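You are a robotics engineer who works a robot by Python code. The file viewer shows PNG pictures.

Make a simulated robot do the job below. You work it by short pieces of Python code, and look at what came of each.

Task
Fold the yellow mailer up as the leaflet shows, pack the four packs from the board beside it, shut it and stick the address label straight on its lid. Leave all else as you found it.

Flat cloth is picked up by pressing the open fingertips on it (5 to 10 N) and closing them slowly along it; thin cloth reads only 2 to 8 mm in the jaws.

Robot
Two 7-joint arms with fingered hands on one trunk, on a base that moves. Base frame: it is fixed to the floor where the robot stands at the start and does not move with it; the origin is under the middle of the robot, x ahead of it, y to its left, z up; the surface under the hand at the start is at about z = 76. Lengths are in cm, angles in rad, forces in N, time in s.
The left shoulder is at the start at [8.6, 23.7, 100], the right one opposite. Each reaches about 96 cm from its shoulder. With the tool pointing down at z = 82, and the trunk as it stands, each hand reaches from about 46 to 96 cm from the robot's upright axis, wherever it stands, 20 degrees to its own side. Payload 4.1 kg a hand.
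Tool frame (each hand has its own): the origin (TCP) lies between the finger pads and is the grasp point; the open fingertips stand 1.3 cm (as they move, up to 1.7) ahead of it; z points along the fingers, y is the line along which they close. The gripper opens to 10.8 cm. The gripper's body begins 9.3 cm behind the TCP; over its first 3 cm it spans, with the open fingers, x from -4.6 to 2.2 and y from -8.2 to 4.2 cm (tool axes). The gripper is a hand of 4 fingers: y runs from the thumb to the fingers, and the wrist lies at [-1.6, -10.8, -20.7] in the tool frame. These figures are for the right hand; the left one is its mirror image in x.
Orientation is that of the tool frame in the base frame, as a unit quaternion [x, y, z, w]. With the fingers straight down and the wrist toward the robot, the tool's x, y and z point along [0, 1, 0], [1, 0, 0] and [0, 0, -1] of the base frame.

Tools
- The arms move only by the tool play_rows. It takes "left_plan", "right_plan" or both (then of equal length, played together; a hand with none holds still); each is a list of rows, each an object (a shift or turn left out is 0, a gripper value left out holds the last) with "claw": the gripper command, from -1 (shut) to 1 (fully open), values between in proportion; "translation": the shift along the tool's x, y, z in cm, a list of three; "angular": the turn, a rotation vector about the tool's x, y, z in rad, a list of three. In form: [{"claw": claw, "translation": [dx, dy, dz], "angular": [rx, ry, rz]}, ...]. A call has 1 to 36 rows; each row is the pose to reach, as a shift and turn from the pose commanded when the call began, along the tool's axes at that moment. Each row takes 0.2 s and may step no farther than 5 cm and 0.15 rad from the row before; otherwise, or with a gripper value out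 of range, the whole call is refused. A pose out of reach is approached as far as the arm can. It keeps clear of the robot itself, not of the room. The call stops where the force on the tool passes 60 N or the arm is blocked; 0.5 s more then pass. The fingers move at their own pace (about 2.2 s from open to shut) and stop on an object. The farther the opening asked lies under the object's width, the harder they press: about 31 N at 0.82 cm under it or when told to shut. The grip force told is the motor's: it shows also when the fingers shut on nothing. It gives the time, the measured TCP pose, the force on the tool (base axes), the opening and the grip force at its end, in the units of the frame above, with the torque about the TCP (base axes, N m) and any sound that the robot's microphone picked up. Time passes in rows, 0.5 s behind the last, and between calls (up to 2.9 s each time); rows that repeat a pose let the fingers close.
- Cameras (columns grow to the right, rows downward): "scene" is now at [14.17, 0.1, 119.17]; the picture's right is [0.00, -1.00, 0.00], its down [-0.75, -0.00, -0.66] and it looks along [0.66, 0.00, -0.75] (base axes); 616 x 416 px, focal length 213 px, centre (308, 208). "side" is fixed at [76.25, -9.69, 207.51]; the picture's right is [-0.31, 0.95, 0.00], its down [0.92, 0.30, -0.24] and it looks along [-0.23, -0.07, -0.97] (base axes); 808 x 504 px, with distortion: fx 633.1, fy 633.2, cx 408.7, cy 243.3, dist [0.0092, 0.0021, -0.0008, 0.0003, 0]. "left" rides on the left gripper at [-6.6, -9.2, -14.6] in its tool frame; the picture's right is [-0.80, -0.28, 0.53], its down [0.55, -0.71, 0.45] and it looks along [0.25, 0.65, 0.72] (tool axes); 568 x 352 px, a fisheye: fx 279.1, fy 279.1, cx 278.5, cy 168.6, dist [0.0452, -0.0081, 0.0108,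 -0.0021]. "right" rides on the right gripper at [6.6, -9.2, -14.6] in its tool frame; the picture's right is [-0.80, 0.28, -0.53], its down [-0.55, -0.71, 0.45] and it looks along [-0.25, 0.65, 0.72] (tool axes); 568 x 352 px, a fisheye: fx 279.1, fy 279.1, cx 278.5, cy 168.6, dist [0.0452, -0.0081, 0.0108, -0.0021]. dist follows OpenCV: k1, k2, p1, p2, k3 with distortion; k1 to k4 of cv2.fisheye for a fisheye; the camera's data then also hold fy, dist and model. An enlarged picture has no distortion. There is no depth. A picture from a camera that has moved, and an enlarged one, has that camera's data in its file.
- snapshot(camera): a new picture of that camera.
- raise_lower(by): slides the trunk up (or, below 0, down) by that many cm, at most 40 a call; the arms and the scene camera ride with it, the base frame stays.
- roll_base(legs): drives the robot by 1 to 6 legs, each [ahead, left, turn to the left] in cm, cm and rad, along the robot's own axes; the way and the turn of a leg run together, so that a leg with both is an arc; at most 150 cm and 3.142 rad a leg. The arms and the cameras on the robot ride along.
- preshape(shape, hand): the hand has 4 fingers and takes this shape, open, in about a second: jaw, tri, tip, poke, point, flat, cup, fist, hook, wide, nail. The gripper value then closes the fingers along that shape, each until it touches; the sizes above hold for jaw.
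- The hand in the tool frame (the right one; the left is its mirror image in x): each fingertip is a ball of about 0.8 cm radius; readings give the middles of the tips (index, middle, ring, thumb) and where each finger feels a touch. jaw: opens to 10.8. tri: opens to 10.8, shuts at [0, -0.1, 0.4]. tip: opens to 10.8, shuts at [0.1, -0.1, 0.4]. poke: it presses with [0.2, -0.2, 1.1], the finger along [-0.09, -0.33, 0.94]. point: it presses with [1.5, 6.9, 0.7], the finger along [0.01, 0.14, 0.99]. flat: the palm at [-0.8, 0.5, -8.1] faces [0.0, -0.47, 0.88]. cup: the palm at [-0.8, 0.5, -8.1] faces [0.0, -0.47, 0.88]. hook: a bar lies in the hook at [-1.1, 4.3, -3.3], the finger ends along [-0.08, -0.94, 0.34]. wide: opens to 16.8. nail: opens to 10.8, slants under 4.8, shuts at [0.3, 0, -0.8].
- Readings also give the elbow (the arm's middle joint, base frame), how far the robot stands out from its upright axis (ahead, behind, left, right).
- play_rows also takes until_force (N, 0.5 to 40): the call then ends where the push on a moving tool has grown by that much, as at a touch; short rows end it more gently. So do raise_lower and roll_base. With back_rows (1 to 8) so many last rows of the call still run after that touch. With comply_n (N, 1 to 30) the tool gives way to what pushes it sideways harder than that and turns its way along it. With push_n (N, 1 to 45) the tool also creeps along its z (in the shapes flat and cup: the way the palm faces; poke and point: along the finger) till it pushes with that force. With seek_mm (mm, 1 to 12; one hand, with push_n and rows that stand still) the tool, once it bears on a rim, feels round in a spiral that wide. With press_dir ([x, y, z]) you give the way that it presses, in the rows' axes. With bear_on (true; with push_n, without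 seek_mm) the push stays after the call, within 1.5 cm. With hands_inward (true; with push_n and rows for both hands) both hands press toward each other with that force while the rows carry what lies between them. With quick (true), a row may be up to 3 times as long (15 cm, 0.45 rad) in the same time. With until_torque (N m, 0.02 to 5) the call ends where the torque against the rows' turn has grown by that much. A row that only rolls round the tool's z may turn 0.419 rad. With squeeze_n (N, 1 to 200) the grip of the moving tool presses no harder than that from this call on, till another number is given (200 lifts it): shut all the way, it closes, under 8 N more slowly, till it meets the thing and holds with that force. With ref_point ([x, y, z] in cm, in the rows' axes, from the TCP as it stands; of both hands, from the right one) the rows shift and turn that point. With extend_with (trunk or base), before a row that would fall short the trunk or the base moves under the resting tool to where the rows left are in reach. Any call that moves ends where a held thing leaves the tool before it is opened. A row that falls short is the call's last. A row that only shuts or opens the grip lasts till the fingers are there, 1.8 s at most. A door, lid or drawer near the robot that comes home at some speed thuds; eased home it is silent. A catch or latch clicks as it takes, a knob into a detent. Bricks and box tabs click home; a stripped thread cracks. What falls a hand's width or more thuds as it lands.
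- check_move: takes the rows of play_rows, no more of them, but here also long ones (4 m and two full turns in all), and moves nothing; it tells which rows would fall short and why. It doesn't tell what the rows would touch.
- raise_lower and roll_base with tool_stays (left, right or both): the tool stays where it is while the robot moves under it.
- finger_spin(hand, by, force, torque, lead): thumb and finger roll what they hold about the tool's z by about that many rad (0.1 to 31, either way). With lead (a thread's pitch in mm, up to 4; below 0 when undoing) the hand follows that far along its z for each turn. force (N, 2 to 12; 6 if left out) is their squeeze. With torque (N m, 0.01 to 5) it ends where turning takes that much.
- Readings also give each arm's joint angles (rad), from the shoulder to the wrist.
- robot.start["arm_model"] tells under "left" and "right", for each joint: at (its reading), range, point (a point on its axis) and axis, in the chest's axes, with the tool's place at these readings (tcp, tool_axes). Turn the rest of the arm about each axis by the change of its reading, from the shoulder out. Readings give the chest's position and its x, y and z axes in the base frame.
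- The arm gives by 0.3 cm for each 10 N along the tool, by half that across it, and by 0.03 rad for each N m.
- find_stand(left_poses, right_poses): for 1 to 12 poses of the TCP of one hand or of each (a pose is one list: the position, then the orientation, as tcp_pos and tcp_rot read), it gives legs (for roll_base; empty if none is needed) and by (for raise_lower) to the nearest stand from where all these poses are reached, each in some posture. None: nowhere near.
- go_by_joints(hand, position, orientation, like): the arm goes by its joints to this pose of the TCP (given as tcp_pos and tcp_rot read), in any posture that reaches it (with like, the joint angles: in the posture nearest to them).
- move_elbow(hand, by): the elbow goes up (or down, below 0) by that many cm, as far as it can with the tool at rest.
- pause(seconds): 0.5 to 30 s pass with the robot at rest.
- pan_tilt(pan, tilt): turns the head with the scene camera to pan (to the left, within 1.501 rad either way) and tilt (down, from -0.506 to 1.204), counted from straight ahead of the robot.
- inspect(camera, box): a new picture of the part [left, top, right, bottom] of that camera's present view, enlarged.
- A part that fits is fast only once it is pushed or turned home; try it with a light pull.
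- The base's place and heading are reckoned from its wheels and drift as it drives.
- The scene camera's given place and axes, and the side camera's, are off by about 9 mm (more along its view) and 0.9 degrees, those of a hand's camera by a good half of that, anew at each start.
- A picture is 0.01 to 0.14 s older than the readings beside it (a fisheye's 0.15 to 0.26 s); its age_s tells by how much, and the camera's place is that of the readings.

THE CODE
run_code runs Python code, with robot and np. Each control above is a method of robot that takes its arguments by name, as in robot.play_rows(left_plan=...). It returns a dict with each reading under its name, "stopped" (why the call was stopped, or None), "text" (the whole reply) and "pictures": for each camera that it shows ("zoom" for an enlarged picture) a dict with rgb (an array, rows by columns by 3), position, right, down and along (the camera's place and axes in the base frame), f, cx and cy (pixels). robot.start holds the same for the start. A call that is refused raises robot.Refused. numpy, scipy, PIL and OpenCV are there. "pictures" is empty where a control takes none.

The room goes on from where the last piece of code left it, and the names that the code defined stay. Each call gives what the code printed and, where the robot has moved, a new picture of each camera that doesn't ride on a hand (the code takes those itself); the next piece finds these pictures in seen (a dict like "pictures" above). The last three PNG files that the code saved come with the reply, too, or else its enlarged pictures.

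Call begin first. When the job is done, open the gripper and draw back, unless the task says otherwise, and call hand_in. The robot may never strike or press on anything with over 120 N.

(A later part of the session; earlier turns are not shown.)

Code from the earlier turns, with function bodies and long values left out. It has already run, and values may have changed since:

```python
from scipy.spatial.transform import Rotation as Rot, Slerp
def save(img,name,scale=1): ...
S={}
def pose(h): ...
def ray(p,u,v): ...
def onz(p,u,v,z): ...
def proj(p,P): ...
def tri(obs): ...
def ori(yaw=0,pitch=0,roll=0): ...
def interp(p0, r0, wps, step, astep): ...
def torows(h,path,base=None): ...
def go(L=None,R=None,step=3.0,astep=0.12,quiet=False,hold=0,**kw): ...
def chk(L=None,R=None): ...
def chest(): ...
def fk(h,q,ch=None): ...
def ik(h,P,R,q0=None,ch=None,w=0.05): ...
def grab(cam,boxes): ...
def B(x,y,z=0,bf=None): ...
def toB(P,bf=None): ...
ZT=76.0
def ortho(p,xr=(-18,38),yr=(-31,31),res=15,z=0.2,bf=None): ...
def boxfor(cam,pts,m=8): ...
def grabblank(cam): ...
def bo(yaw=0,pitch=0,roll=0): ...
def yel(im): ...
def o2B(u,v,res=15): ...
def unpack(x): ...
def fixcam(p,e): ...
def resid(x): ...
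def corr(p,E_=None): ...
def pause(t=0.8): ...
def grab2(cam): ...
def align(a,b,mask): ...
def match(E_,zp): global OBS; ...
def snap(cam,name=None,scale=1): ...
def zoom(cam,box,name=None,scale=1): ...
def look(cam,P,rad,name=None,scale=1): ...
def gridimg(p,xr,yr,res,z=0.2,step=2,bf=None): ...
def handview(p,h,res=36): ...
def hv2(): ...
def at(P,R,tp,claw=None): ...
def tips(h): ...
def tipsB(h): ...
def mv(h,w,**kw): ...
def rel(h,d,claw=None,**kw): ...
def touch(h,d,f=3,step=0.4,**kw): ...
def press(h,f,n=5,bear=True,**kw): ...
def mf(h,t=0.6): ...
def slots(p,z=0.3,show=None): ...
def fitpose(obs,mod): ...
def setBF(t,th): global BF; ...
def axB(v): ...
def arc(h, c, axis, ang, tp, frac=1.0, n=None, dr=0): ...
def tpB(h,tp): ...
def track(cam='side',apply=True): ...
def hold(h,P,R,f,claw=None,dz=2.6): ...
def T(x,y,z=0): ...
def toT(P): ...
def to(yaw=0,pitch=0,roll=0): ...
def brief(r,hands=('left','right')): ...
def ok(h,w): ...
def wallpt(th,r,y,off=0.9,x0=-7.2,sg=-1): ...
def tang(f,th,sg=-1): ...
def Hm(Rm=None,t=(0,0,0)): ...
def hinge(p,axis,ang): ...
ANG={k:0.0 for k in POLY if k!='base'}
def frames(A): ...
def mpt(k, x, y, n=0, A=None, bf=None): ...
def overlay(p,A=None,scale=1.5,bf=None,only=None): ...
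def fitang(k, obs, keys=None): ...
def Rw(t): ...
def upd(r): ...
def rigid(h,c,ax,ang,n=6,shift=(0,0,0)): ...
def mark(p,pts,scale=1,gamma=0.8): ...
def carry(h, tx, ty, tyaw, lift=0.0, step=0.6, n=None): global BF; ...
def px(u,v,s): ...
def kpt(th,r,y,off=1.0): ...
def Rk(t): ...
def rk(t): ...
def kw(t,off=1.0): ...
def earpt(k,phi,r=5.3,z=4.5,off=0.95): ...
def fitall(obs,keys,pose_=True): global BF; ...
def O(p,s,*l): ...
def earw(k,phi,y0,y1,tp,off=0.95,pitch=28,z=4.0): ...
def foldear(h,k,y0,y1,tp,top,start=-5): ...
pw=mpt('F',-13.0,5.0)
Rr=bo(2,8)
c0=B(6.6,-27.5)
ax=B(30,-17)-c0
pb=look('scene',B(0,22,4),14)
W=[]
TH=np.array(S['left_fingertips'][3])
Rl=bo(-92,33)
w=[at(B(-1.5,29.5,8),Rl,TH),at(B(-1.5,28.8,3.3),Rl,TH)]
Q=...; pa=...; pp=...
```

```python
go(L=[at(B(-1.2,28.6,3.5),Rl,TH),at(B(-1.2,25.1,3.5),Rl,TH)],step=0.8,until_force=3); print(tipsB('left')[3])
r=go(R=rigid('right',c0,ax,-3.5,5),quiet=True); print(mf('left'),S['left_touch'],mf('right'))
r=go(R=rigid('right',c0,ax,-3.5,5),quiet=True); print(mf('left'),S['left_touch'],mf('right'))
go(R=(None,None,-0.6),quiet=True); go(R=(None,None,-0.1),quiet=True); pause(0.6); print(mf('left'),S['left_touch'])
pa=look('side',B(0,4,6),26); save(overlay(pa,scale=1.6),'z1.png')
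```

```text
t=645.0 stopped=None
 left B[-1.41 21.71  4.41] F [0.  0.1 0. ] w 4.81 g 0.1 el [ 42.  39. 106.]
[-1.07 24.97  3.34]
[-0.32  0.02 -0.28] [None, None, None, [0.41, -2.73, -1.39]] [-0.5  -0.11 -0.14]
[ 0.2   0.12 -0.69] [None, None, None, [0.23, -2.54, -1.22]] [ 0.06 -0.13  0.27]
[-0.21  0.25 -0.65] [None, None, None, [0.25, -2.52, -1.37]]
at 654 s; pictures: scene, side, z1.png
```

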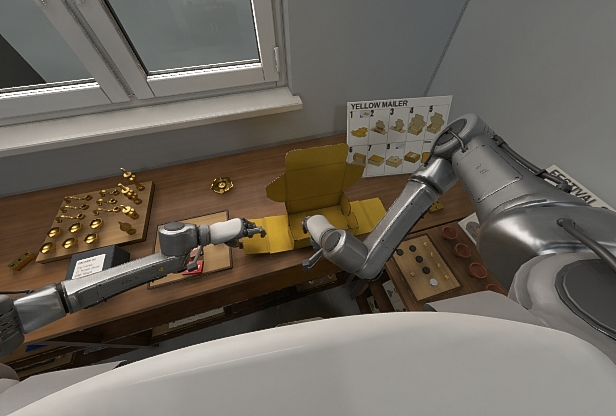

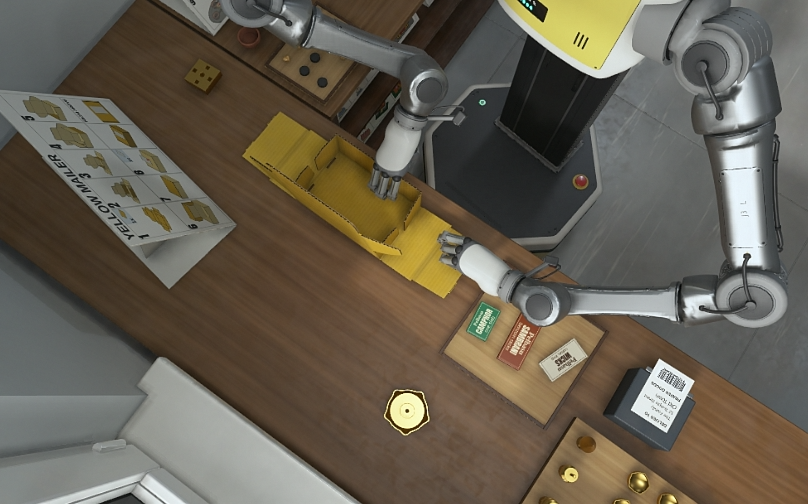

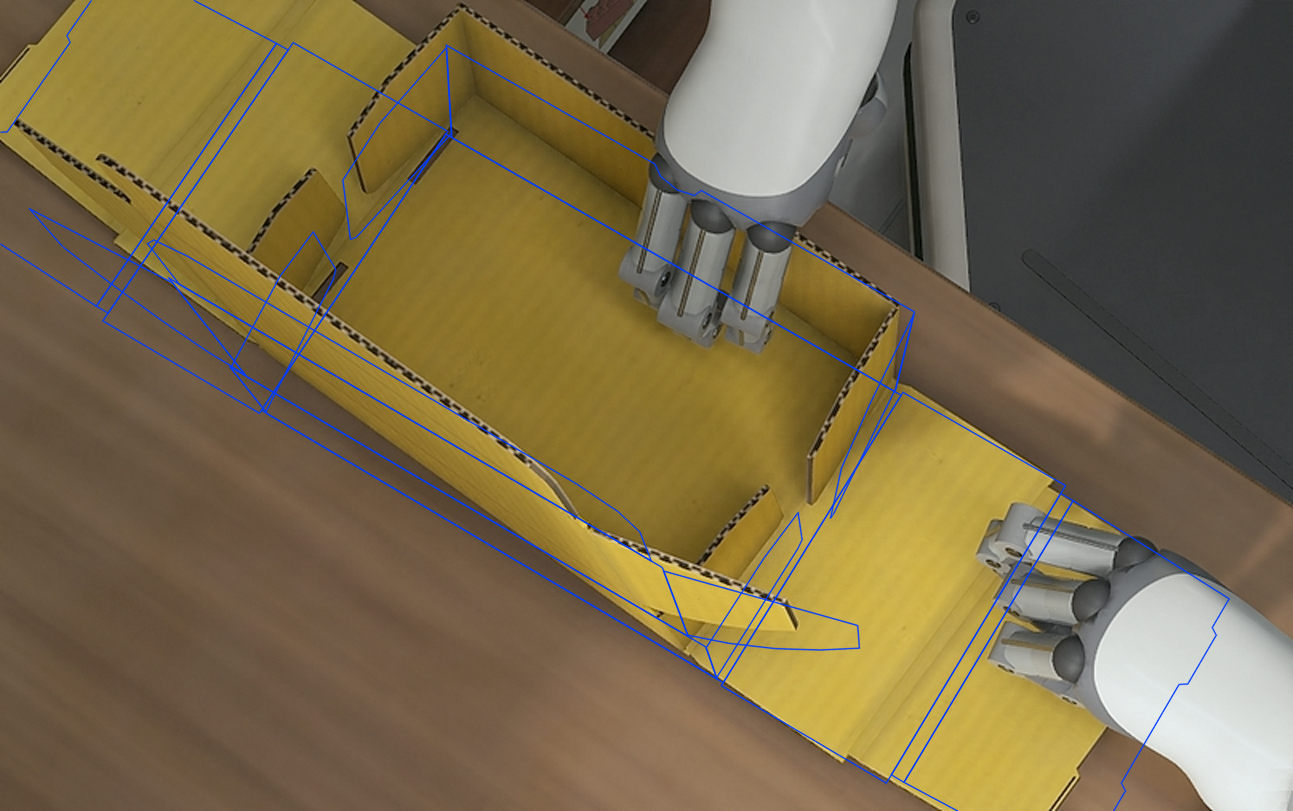

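```python
obs=[toB(onz(pa,*px(u,v,1.6),ZT+z))[:2] for u,v,z in((433,156,1.0),(331,284,1.0),(847,760,2.9),(1053,482,2.9))]
t,th,e=fitpose(obs,[(-3.78,-10.7),(3.78,-10.7),(7.35,19.2),(-7.35,19.2)]); print(t,th,e); setBF(t,th)
rel('right',(0,0,7.5),step=1.2,quiet=True)
Rr=bo(88,1)
w=[(B(-4,-1,14.5),bo(45,4),0.35),(B(-1.8,-4.2,14),Rr,0.35)]
if ok('right',w+[(B(-1.8,-4.2,1.5),Rr)]):
    go(R=w); go(R=(B(-1.8,-4.2,4.5),Rr),step=1.5,until_force=3,quiet=True)
    touch('right',(0,0,-3.5),8,0.25); press('right',15,6); print(mf('left'),S['left_touch'])
ANG['sL']=12; pa=look('side',B(0,6,6),24); save(overlay(pa,scale=1.6),'z1.png')
```

```text
[-1.26 -0.74] -5.704203448978583 0.25110080571084437
t=659.1 stopped=None
 right B[-1.86 -4.19 14.11] F [-0.4  0.1  0.2] w 7.36 g 0.0 el [ 14. -60. 132.]
t=666.7 stopped=stopped in row 14 (right hand): the force on the tool changed by as much as was asked; the commanded pose now 
 right B[-1.7  -4.18  1.59] F [ 0.8 -0.8  1.8] w 7.31 g 0.1 el [ 16. -59. 122.] touch [None, [-1.36, 4.61, 1.24], None, [-0.14, -4.93, 1.2]]
t=668.1 stopped=None
 right B[-1.84 -4.    1.67] F [-1.4 -0.3 14.3] w 7.28 g 0.1 el [ 16. -60. 121.] touch [None, [-1.18, 4.4, 1.33], None, [-0.05, -5.14, 1.21]]
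[ 0.32 -0.07 -0.31] [None, None, None, [0.09, -2.48, -1.28]]
at 669 s; pictures: scene, side, z1.png
```

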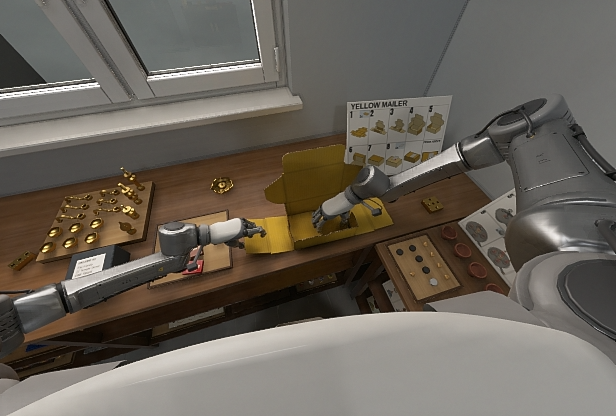

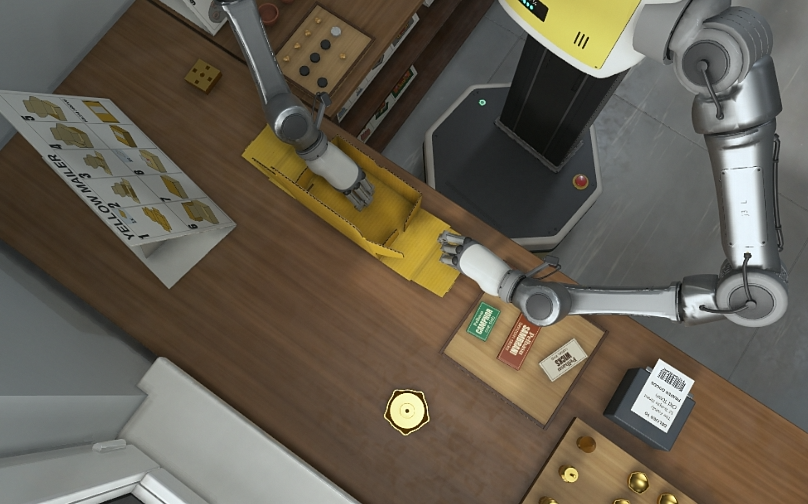

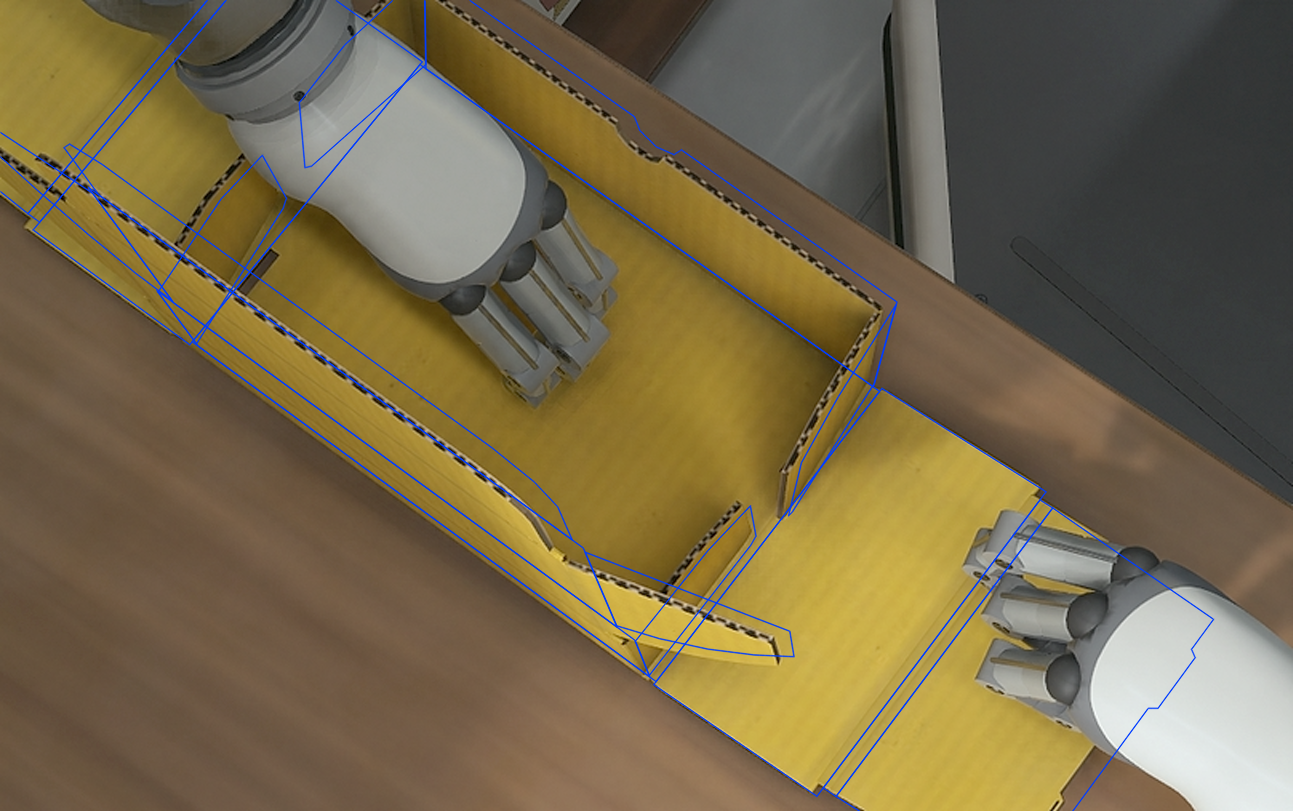

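```python
setBF((0,-0.22),0); ANG.update(F=85.5,K=85)
cL=B(0,11.35,0.2); print(tipsB('left')[3])
for k in range(4):
    w=arc('left',cL,(1,0,0),11.5,TH,0.45,n=5,dr=-0.08)
    if not ok('left',w[-1]): break
    r=go(L=w,quiet=True); f=mf('left',0.6); q=tipsB('left')[3]; print(k,f,q,round(np.degrees(np.arctan2(q[2]-0.2,q[1]-11.35))),S['left_touch'])
    if not S['left_touch']: break
ANG.update(sL=55,rL=5,iL=5); pa=look('side',B(0,12,8),18); save(overlay(pa,scale=1.6),'z1.png')
```

```text
[-2.68 25.79  3.57]
0 [-0.09 -0.01 -1.  ] [-2.55 24.82  6.27] 24 [None, None, None, [0.07, -2.45, -1.15]]
1 [-0.35  0.35 -0.82] [-2.5  23.38  8.9 ] 36 [None, None, None, [0.07, -2.49, -1.08]]
2 [ 0.01  0.52 -0.72] [-2.43 21.1  11.02] 48 [None, None, None, [0.05, -2.33, -1.01]]
3 [ 0.16  0.61 -0.32] [-2.55 18.8  12.6 ] 59 [None, None, None, [0.08, -2.42, -0.96]]
at 677 s; pictures: scene, side, z1.png
```

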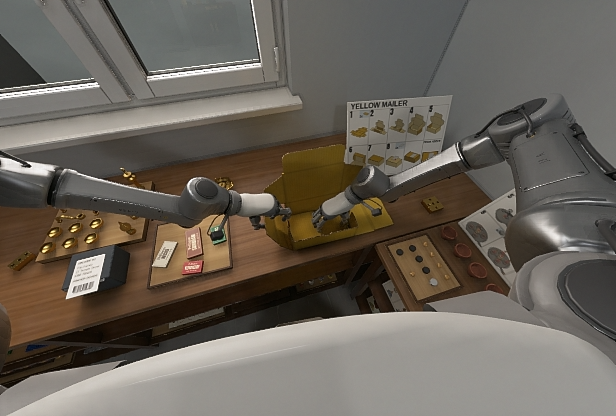

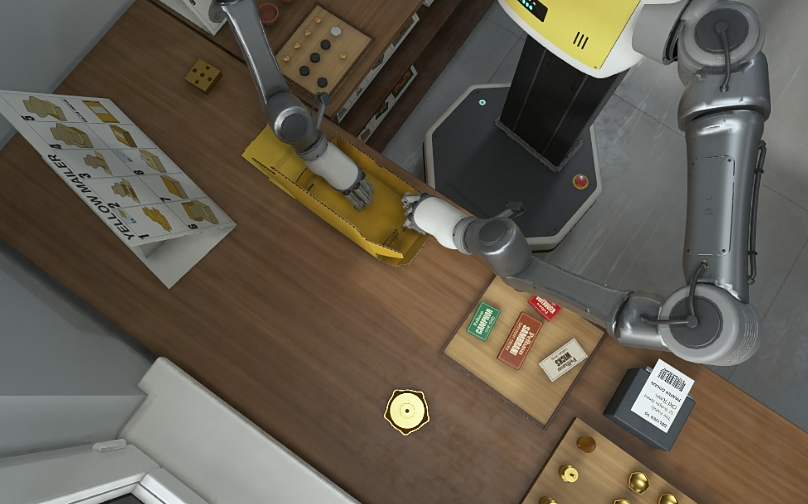

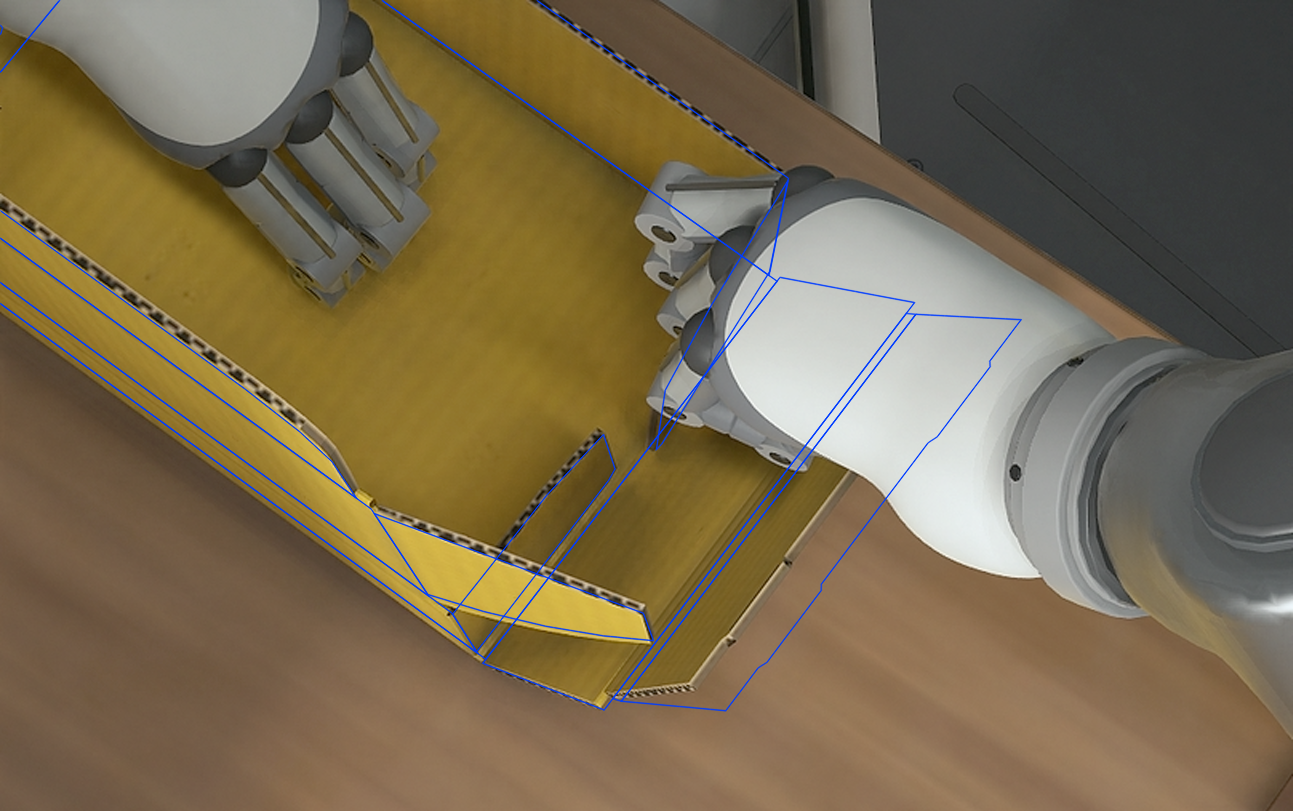

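```python
for k in range(5):
    r=go(L=arc('left',cL,(1,0,0),-8,TH,0.45,n=3),quiet=True); pause(0.5); q=tipsB('left')[3]; print(k,q,round(np.degrees(np.arctan2(q[2]-0.2,q[1]-11.35))),S['left_touch'])
    if not S['left_touch']: break
rel('left',(0,8,2.5),step=1.2,quiet=True); rel('left',(0,0,8),quiet=True)
upd(robot.preshape(shape='point',hand='left')); pause(0.6); PTL=np.array(S['left_fingertips'][0])
ANG.update(sL=28,rL=3,iL=3); pa=look('side',B(0,14,8),18); save(overlay(pa,scale=1.6),'z1.png')
print(toB(mpt('wL',22.5,16.0,1.0)))
```

```text
0 [-2.47 20.46 11.51] 51 [None, None, None, [0.13, -2.54, -1.14]]
1 [-2.6  21.97 10.11] 43 None
[ 5.82 15.41 15.68]
at 685 s; pictures: scene, side, z1.png
```

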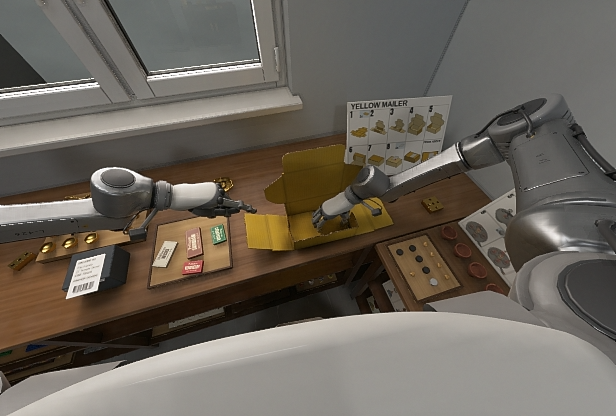

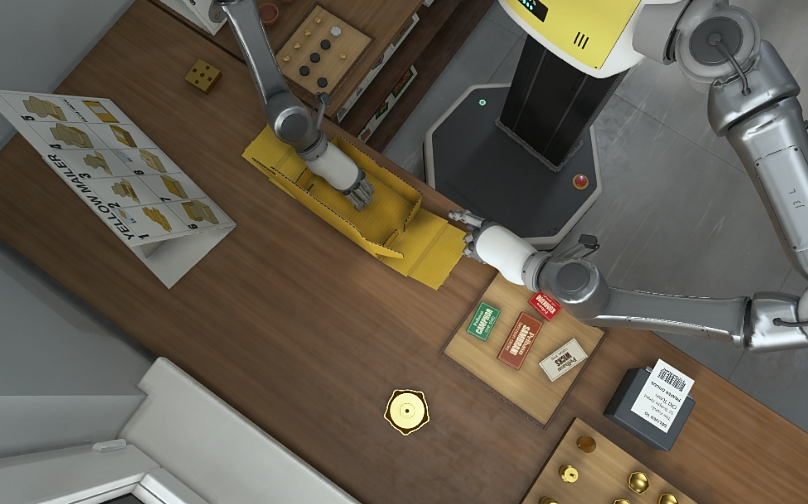

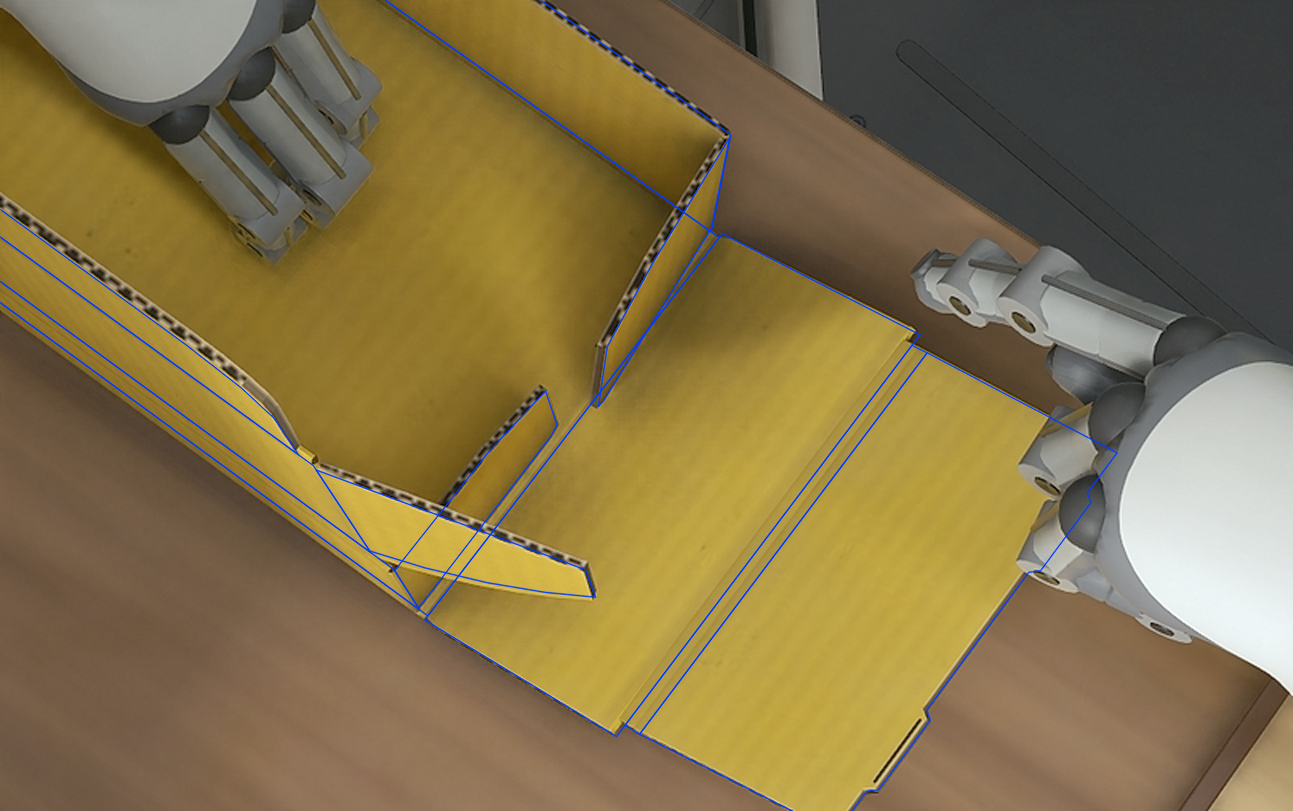

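```python
Rl=bo(-55,30)
w=[at(B(1,19,17),Rl,PTL),at(B(4.3,16.0,15.3),Rl,PTL)]
if ok('left',w+[at(B(10,16.2,15),Rl,PTL)]):
    go(L=w,step=1.5,quiet=True); go(L=at(B(9.6,16.2,14.9),Rl,PTL),step=0.5); print(mf('left'),S['left_touch'])
    pa=look('side',B(4,14,10),14); im1=overlay(pa,scale=1.1)
    go(L=[at(B(4,16.5,15.3),Rl,PTL),at(B(0,24,16),Rl,PTL)],step=0.8,quiet=True); pause(0.8)
    pa=look('side',B(4,14,10),14); save(np.hstack([im1,overlay(pa,scale=1.1)]),'z1.png')
```

```text
t=690.1 stopped=None
 left B[ 7.61 21.72 11.42] F [-0.2  0.   0.1] w 0.01 g 0.0 el [ 45.  38. 108.] touch [[-0.86, 6.75, 0.39], None, None, None]
[-0.34 -0.24  0.05] [[-0.79, 6.91, 0.4], None, None, None]
at 696 s; pictures: scene, side, z1.png
```

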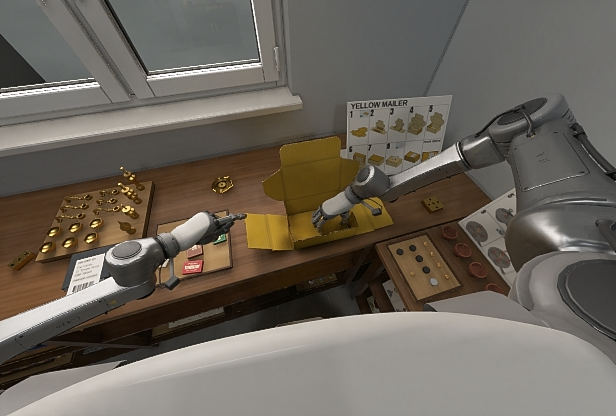

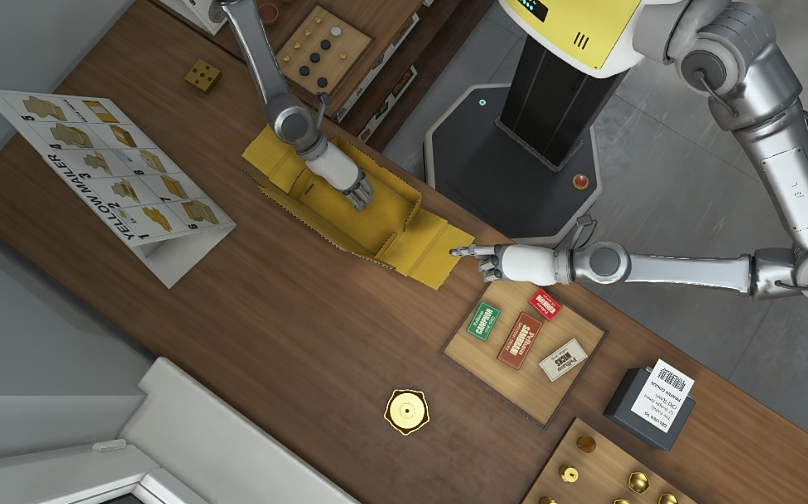

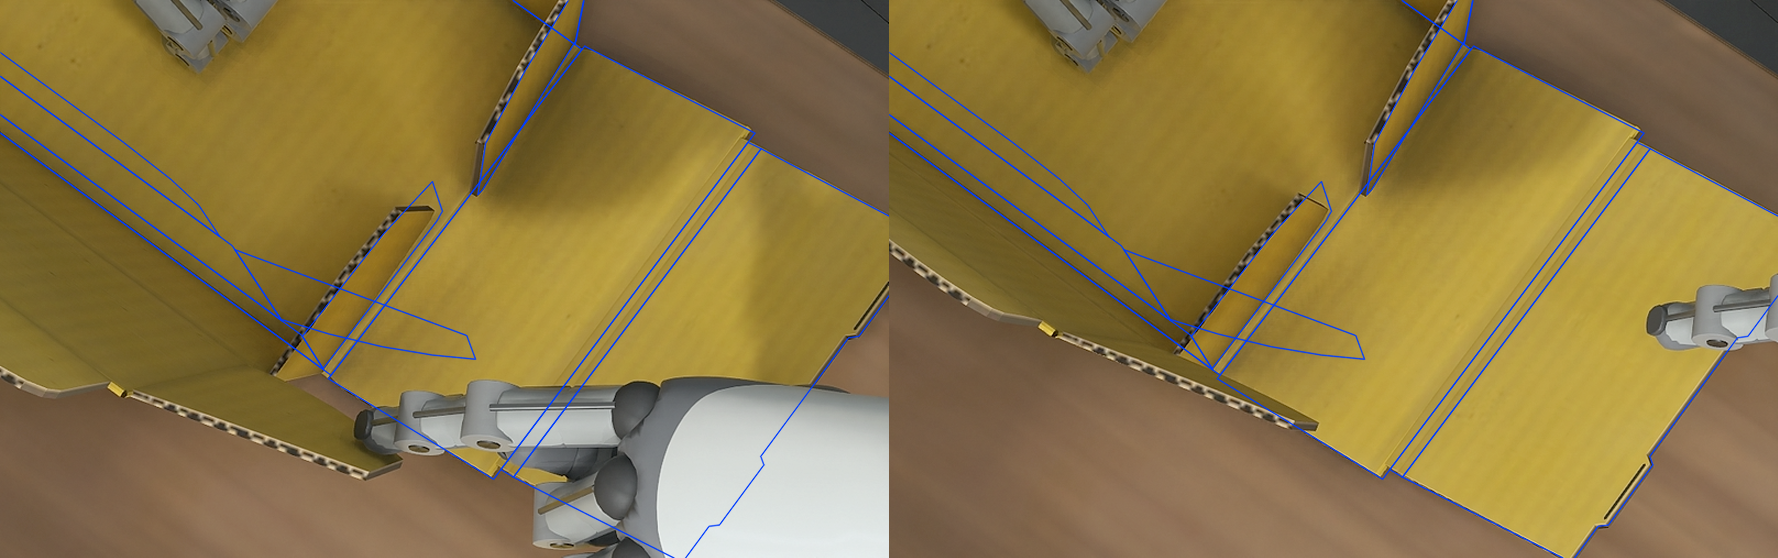

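```python
fitall(O(pa,1.1,(1047-889,328,'lid',29.05,10.25),(1292-889,427,'wL',26,17.15),(1318-889,426,'wL',21.2,17.15),(1299-889,195,'eKL',13.25,17.75),(1328-889,210,'eKL',7.7,17.75)),['K','lid','wL','eKL'],False)
Rl=bo(-88,28)
q=toB(mpt('wL',22.5,16.1,-1.0)); print(q)
w=[at(B(6,23,16),Rl,PTL),at(B(q[0]+1.0,21,q[2]),Rl,PTL),at(B(q[0]+0.8,q[1],q[2]),Rl,PTL)]
if ok('left',w):
    go(L=w,step=1.5,quiet=True); go(L=at(B(q[0]-1.9,q[1]-0.1,q[2]+0.2),Rl,PTL),step=0.4); print(mf('left'),S['left_touch'])
    go(L=[at(B(q[0]+0.3,q[1],q[2]),Rl,PTL)],step=0.6,quiet=True); pause(0.8)
    ANG['K']=82; pa=look('side',B(4,14,10),14); save(overlay(pa,scale=1.6),'z1.png')
```

```text
{'K': 77.4, 'lid': -1.5, 'wL': 14.0, 'eKL': 89.8} T [-9.07 -0.85] -1.53 res [8.  0.4 0.7 2.5 2. ]
[10.29 16.17 15.2 ]
t=700.9 stopped=None
 left B[ 9.86 22.1  12.19] F [-0.3  0.  -0.1] w 0.01 g 0.0 el [ 48.  33. 109.]
[ 0.11  0.02 -0.39] None
at 703 s; pictures: scene, side, z1.png
```

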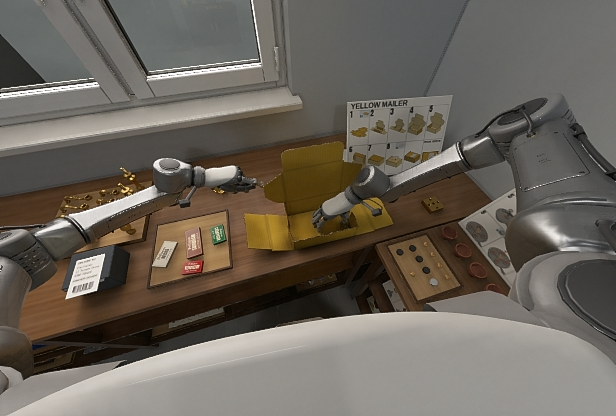

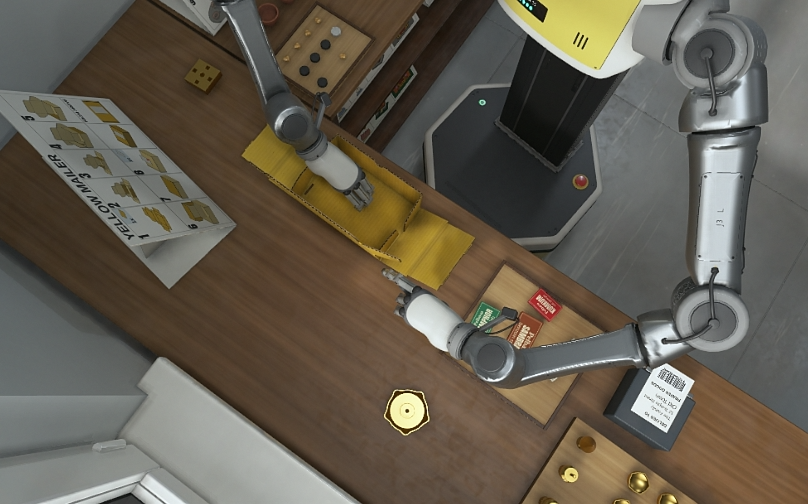

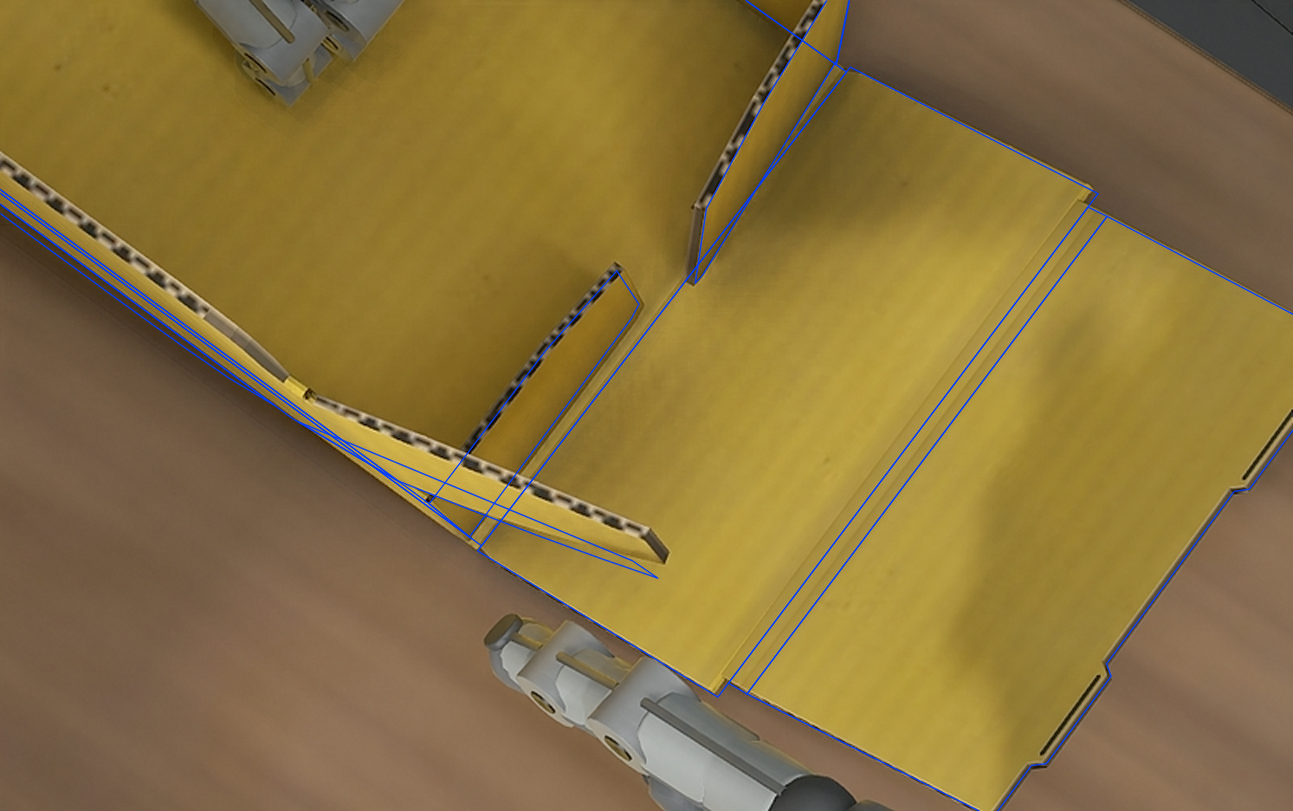

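```python
ANG.update(K=82.3,lid=1,sL=28,rL=3,iL=3)
go(L=[at(B(10,24,16),Rl,PTL),at(B(0,30,17),Rl,PTL)],quiet=True)
upd(robot.preshape(shape='nail',hand='left')); go(L=(None,None,-0.1),quiet=True); pause(0.5); TH=np.array(S['left_fingertips'][3])
def spt(sg,th,r,x,off=0.9):
    a=np.radians(th); return B(x,sg*(11.35+r*np.cos(a)+off*np.sin(a)),0.2+r*np.sin(a)-off*np.cos(a))
def hookw(sg,th,tp,r=14.7,off=0.9,x=-1.5): return at(spt(sg,th,r,x,off),bo(-90*sg,np.interp(th,[30,100],[33,8])),tp)
w=[at(B(-1.5,29.5,11),bo(-90,33),TH),at(B(-1.5,28,6.5),bo(-90,33),TH),hookw(1,30,TH,off=1.4)]
if ok('left',w):
    go(L=w[:1],quiet=True); go(L=w[1:],step=1,until_force=3,quiet=True)
    for a,b in((30,60),(60,75),(75,88),(88,100)):
        r=go(L=[hookw(1,t,TH,r=np.interp(t,[30,100],[14.7,14.3])) for t in np.linspace(a,b,8)[1:]],quiet=True); f=mf('left',0.6); print(b,f,tipsB('left')[3],S['left_touch'])
    ANG.update(sL=88,rL=12,iL=12); pa=look('side',B(0,10,9),15); save(overlay(pa,scale=1.6),'z1.png')
    save(overlay(look('right',B(0,10,7),12),scale=1.4),'z2.png')
```

```text
60 [ 0.05  0.41 -0.49] [-1.44 19.47 12.31] [None, None, None, [0.17, -2.54, -0.9]]
75 [-0.03  0.29 -0.31] [-1.61 15.89 14.06] [None, None, None, [0.13, -2.5, -0.73]]
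88 [ 0.25  0.82 -0.67] [-1.41 12.48 14.9 ] [None, None, None, [0.23, -2.39, -0.72]]
100 [ 0.33  1.29 -0.23] [-1.65  9.66 14.3 ] [None, None, None, [0.67, -2.7, -0.01]]
at 724 s; pictures: scene, side, z1.png, z2.png
```

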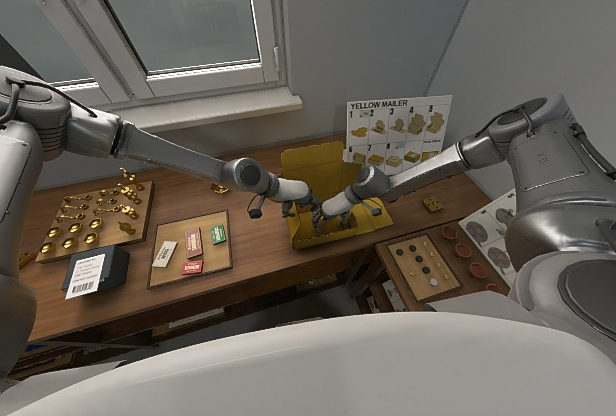

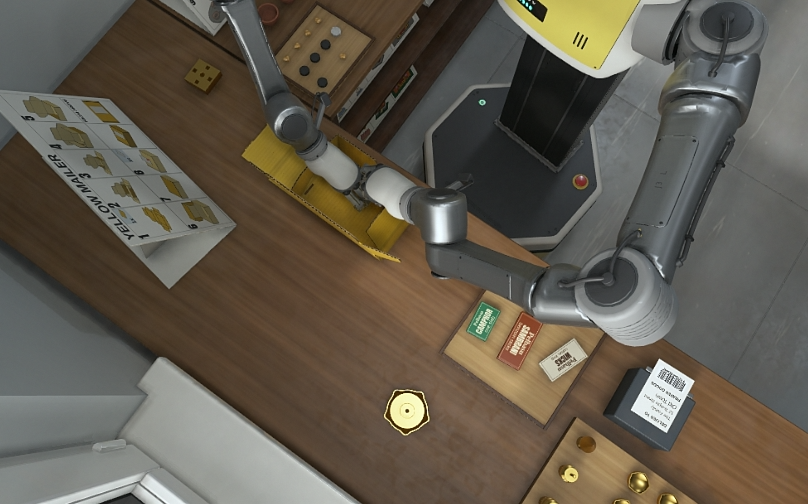

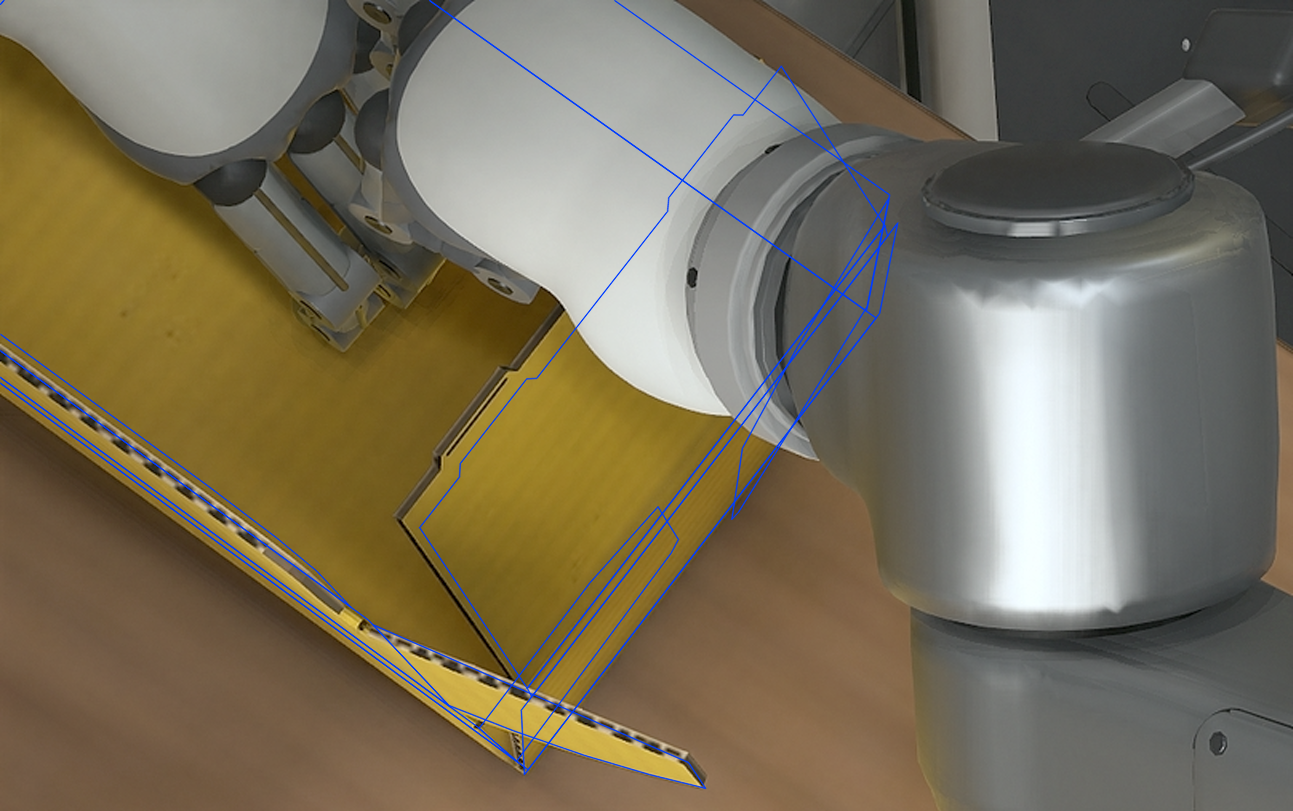

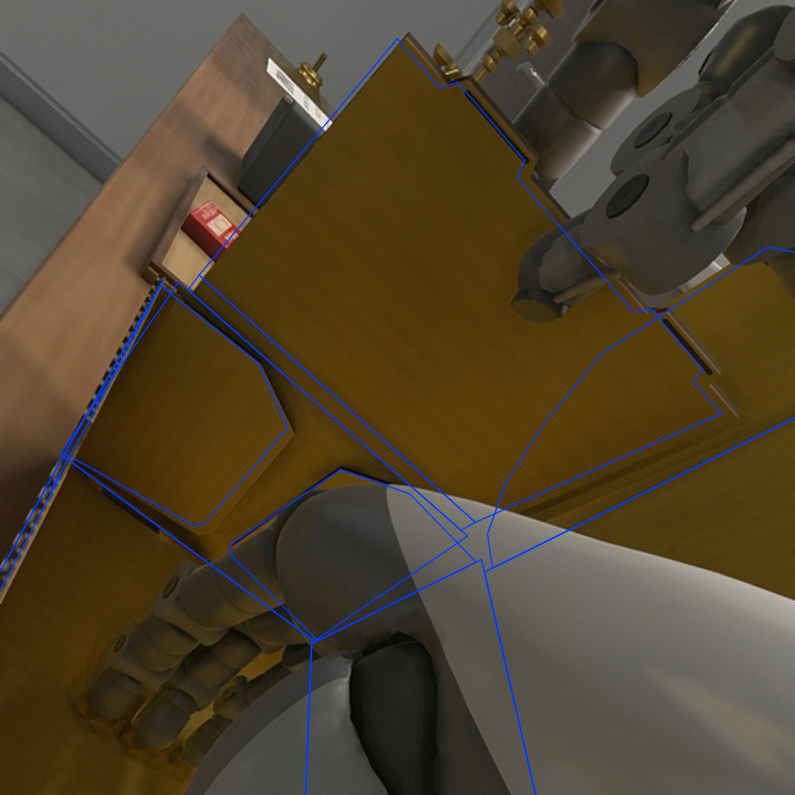

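```python
def ipt(sg,psi,rho,x,off=0.9):
    a=np.radians(psi); u0=0.55*np.sin(a/2); z0=8.1+0.55*np.cos(a/2)
    u=u0+rho*np.sin(a)-off*np.cos(a); z=z0+rho*np.cos(a)+off*np.sin(a); return B(x,sg*(11.35-u),z)
print(toB(ipt(1,26,5.9,-1.5)))
for a,b in((26,45),(45,65)):
    r=go(L=[at(ipt(1,t,5.9,-1.5),bo(-90,np.interp(t,[26,65],[8,30])),TH) for t in np.linspace(a,b,8)[1:]],quiet=True); f=mf('left',0.6); print(b,f,tipsB('left')[3],S['left_touch'],S['right_touch'])
ANG.update(sL=89,rL=32,iL=33); im1=overlay(look('right',B(-3,10,7),9),scale=1.4)
w=[at(ipt(1,t,5.9,-1.5),bo(-90,np.interp(t,[26,65],[15,30])),TH) for t in np.linspace(65,26,8)[1:]]+[at(spt(1,t,14.2,-1.5),bo(-90,15),TH) for t in(94,88,82,76,70)]
go(L=w,quiet=True); pause(0.6); print(S['left_touch'])
rel('left',(0,7,4),step=1.5,quiet=True); pause(0.6)
ANG.update(sL=58,rL=15,iL=15); save(np.hstack([im1,overlay(look('right',B(-3,12,7),10),scale=1.4)]),'z2.png')
pa=look('side',B(0,12,9),15); save(overlay(pa,scale=1.6),'z1.png')
```

```text
[-1.5   9.45 14.33]
45 [0.47 1.23 1.64] [-1.44  7.54 13.67] [None, None, None, [-0.08, -2.84, 0.13]] [[1.32, 4.71, 1.2], [-1.18, 4.31, 1.19], None, [-0.03, -4.99, 1.19]]
65 [-0.08  0.75  1.12] [-1.55  6.26 12.04] [None, None, None, [-0.36, -2.89, 0.07]] [[1.34, 4.68, 1.14], [-1.2, 4.3, 1.22], None, [-0.03, -5.03, 1.2]]
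None
at 734 s; pictures: scene, side, z2.png, z1.png
```

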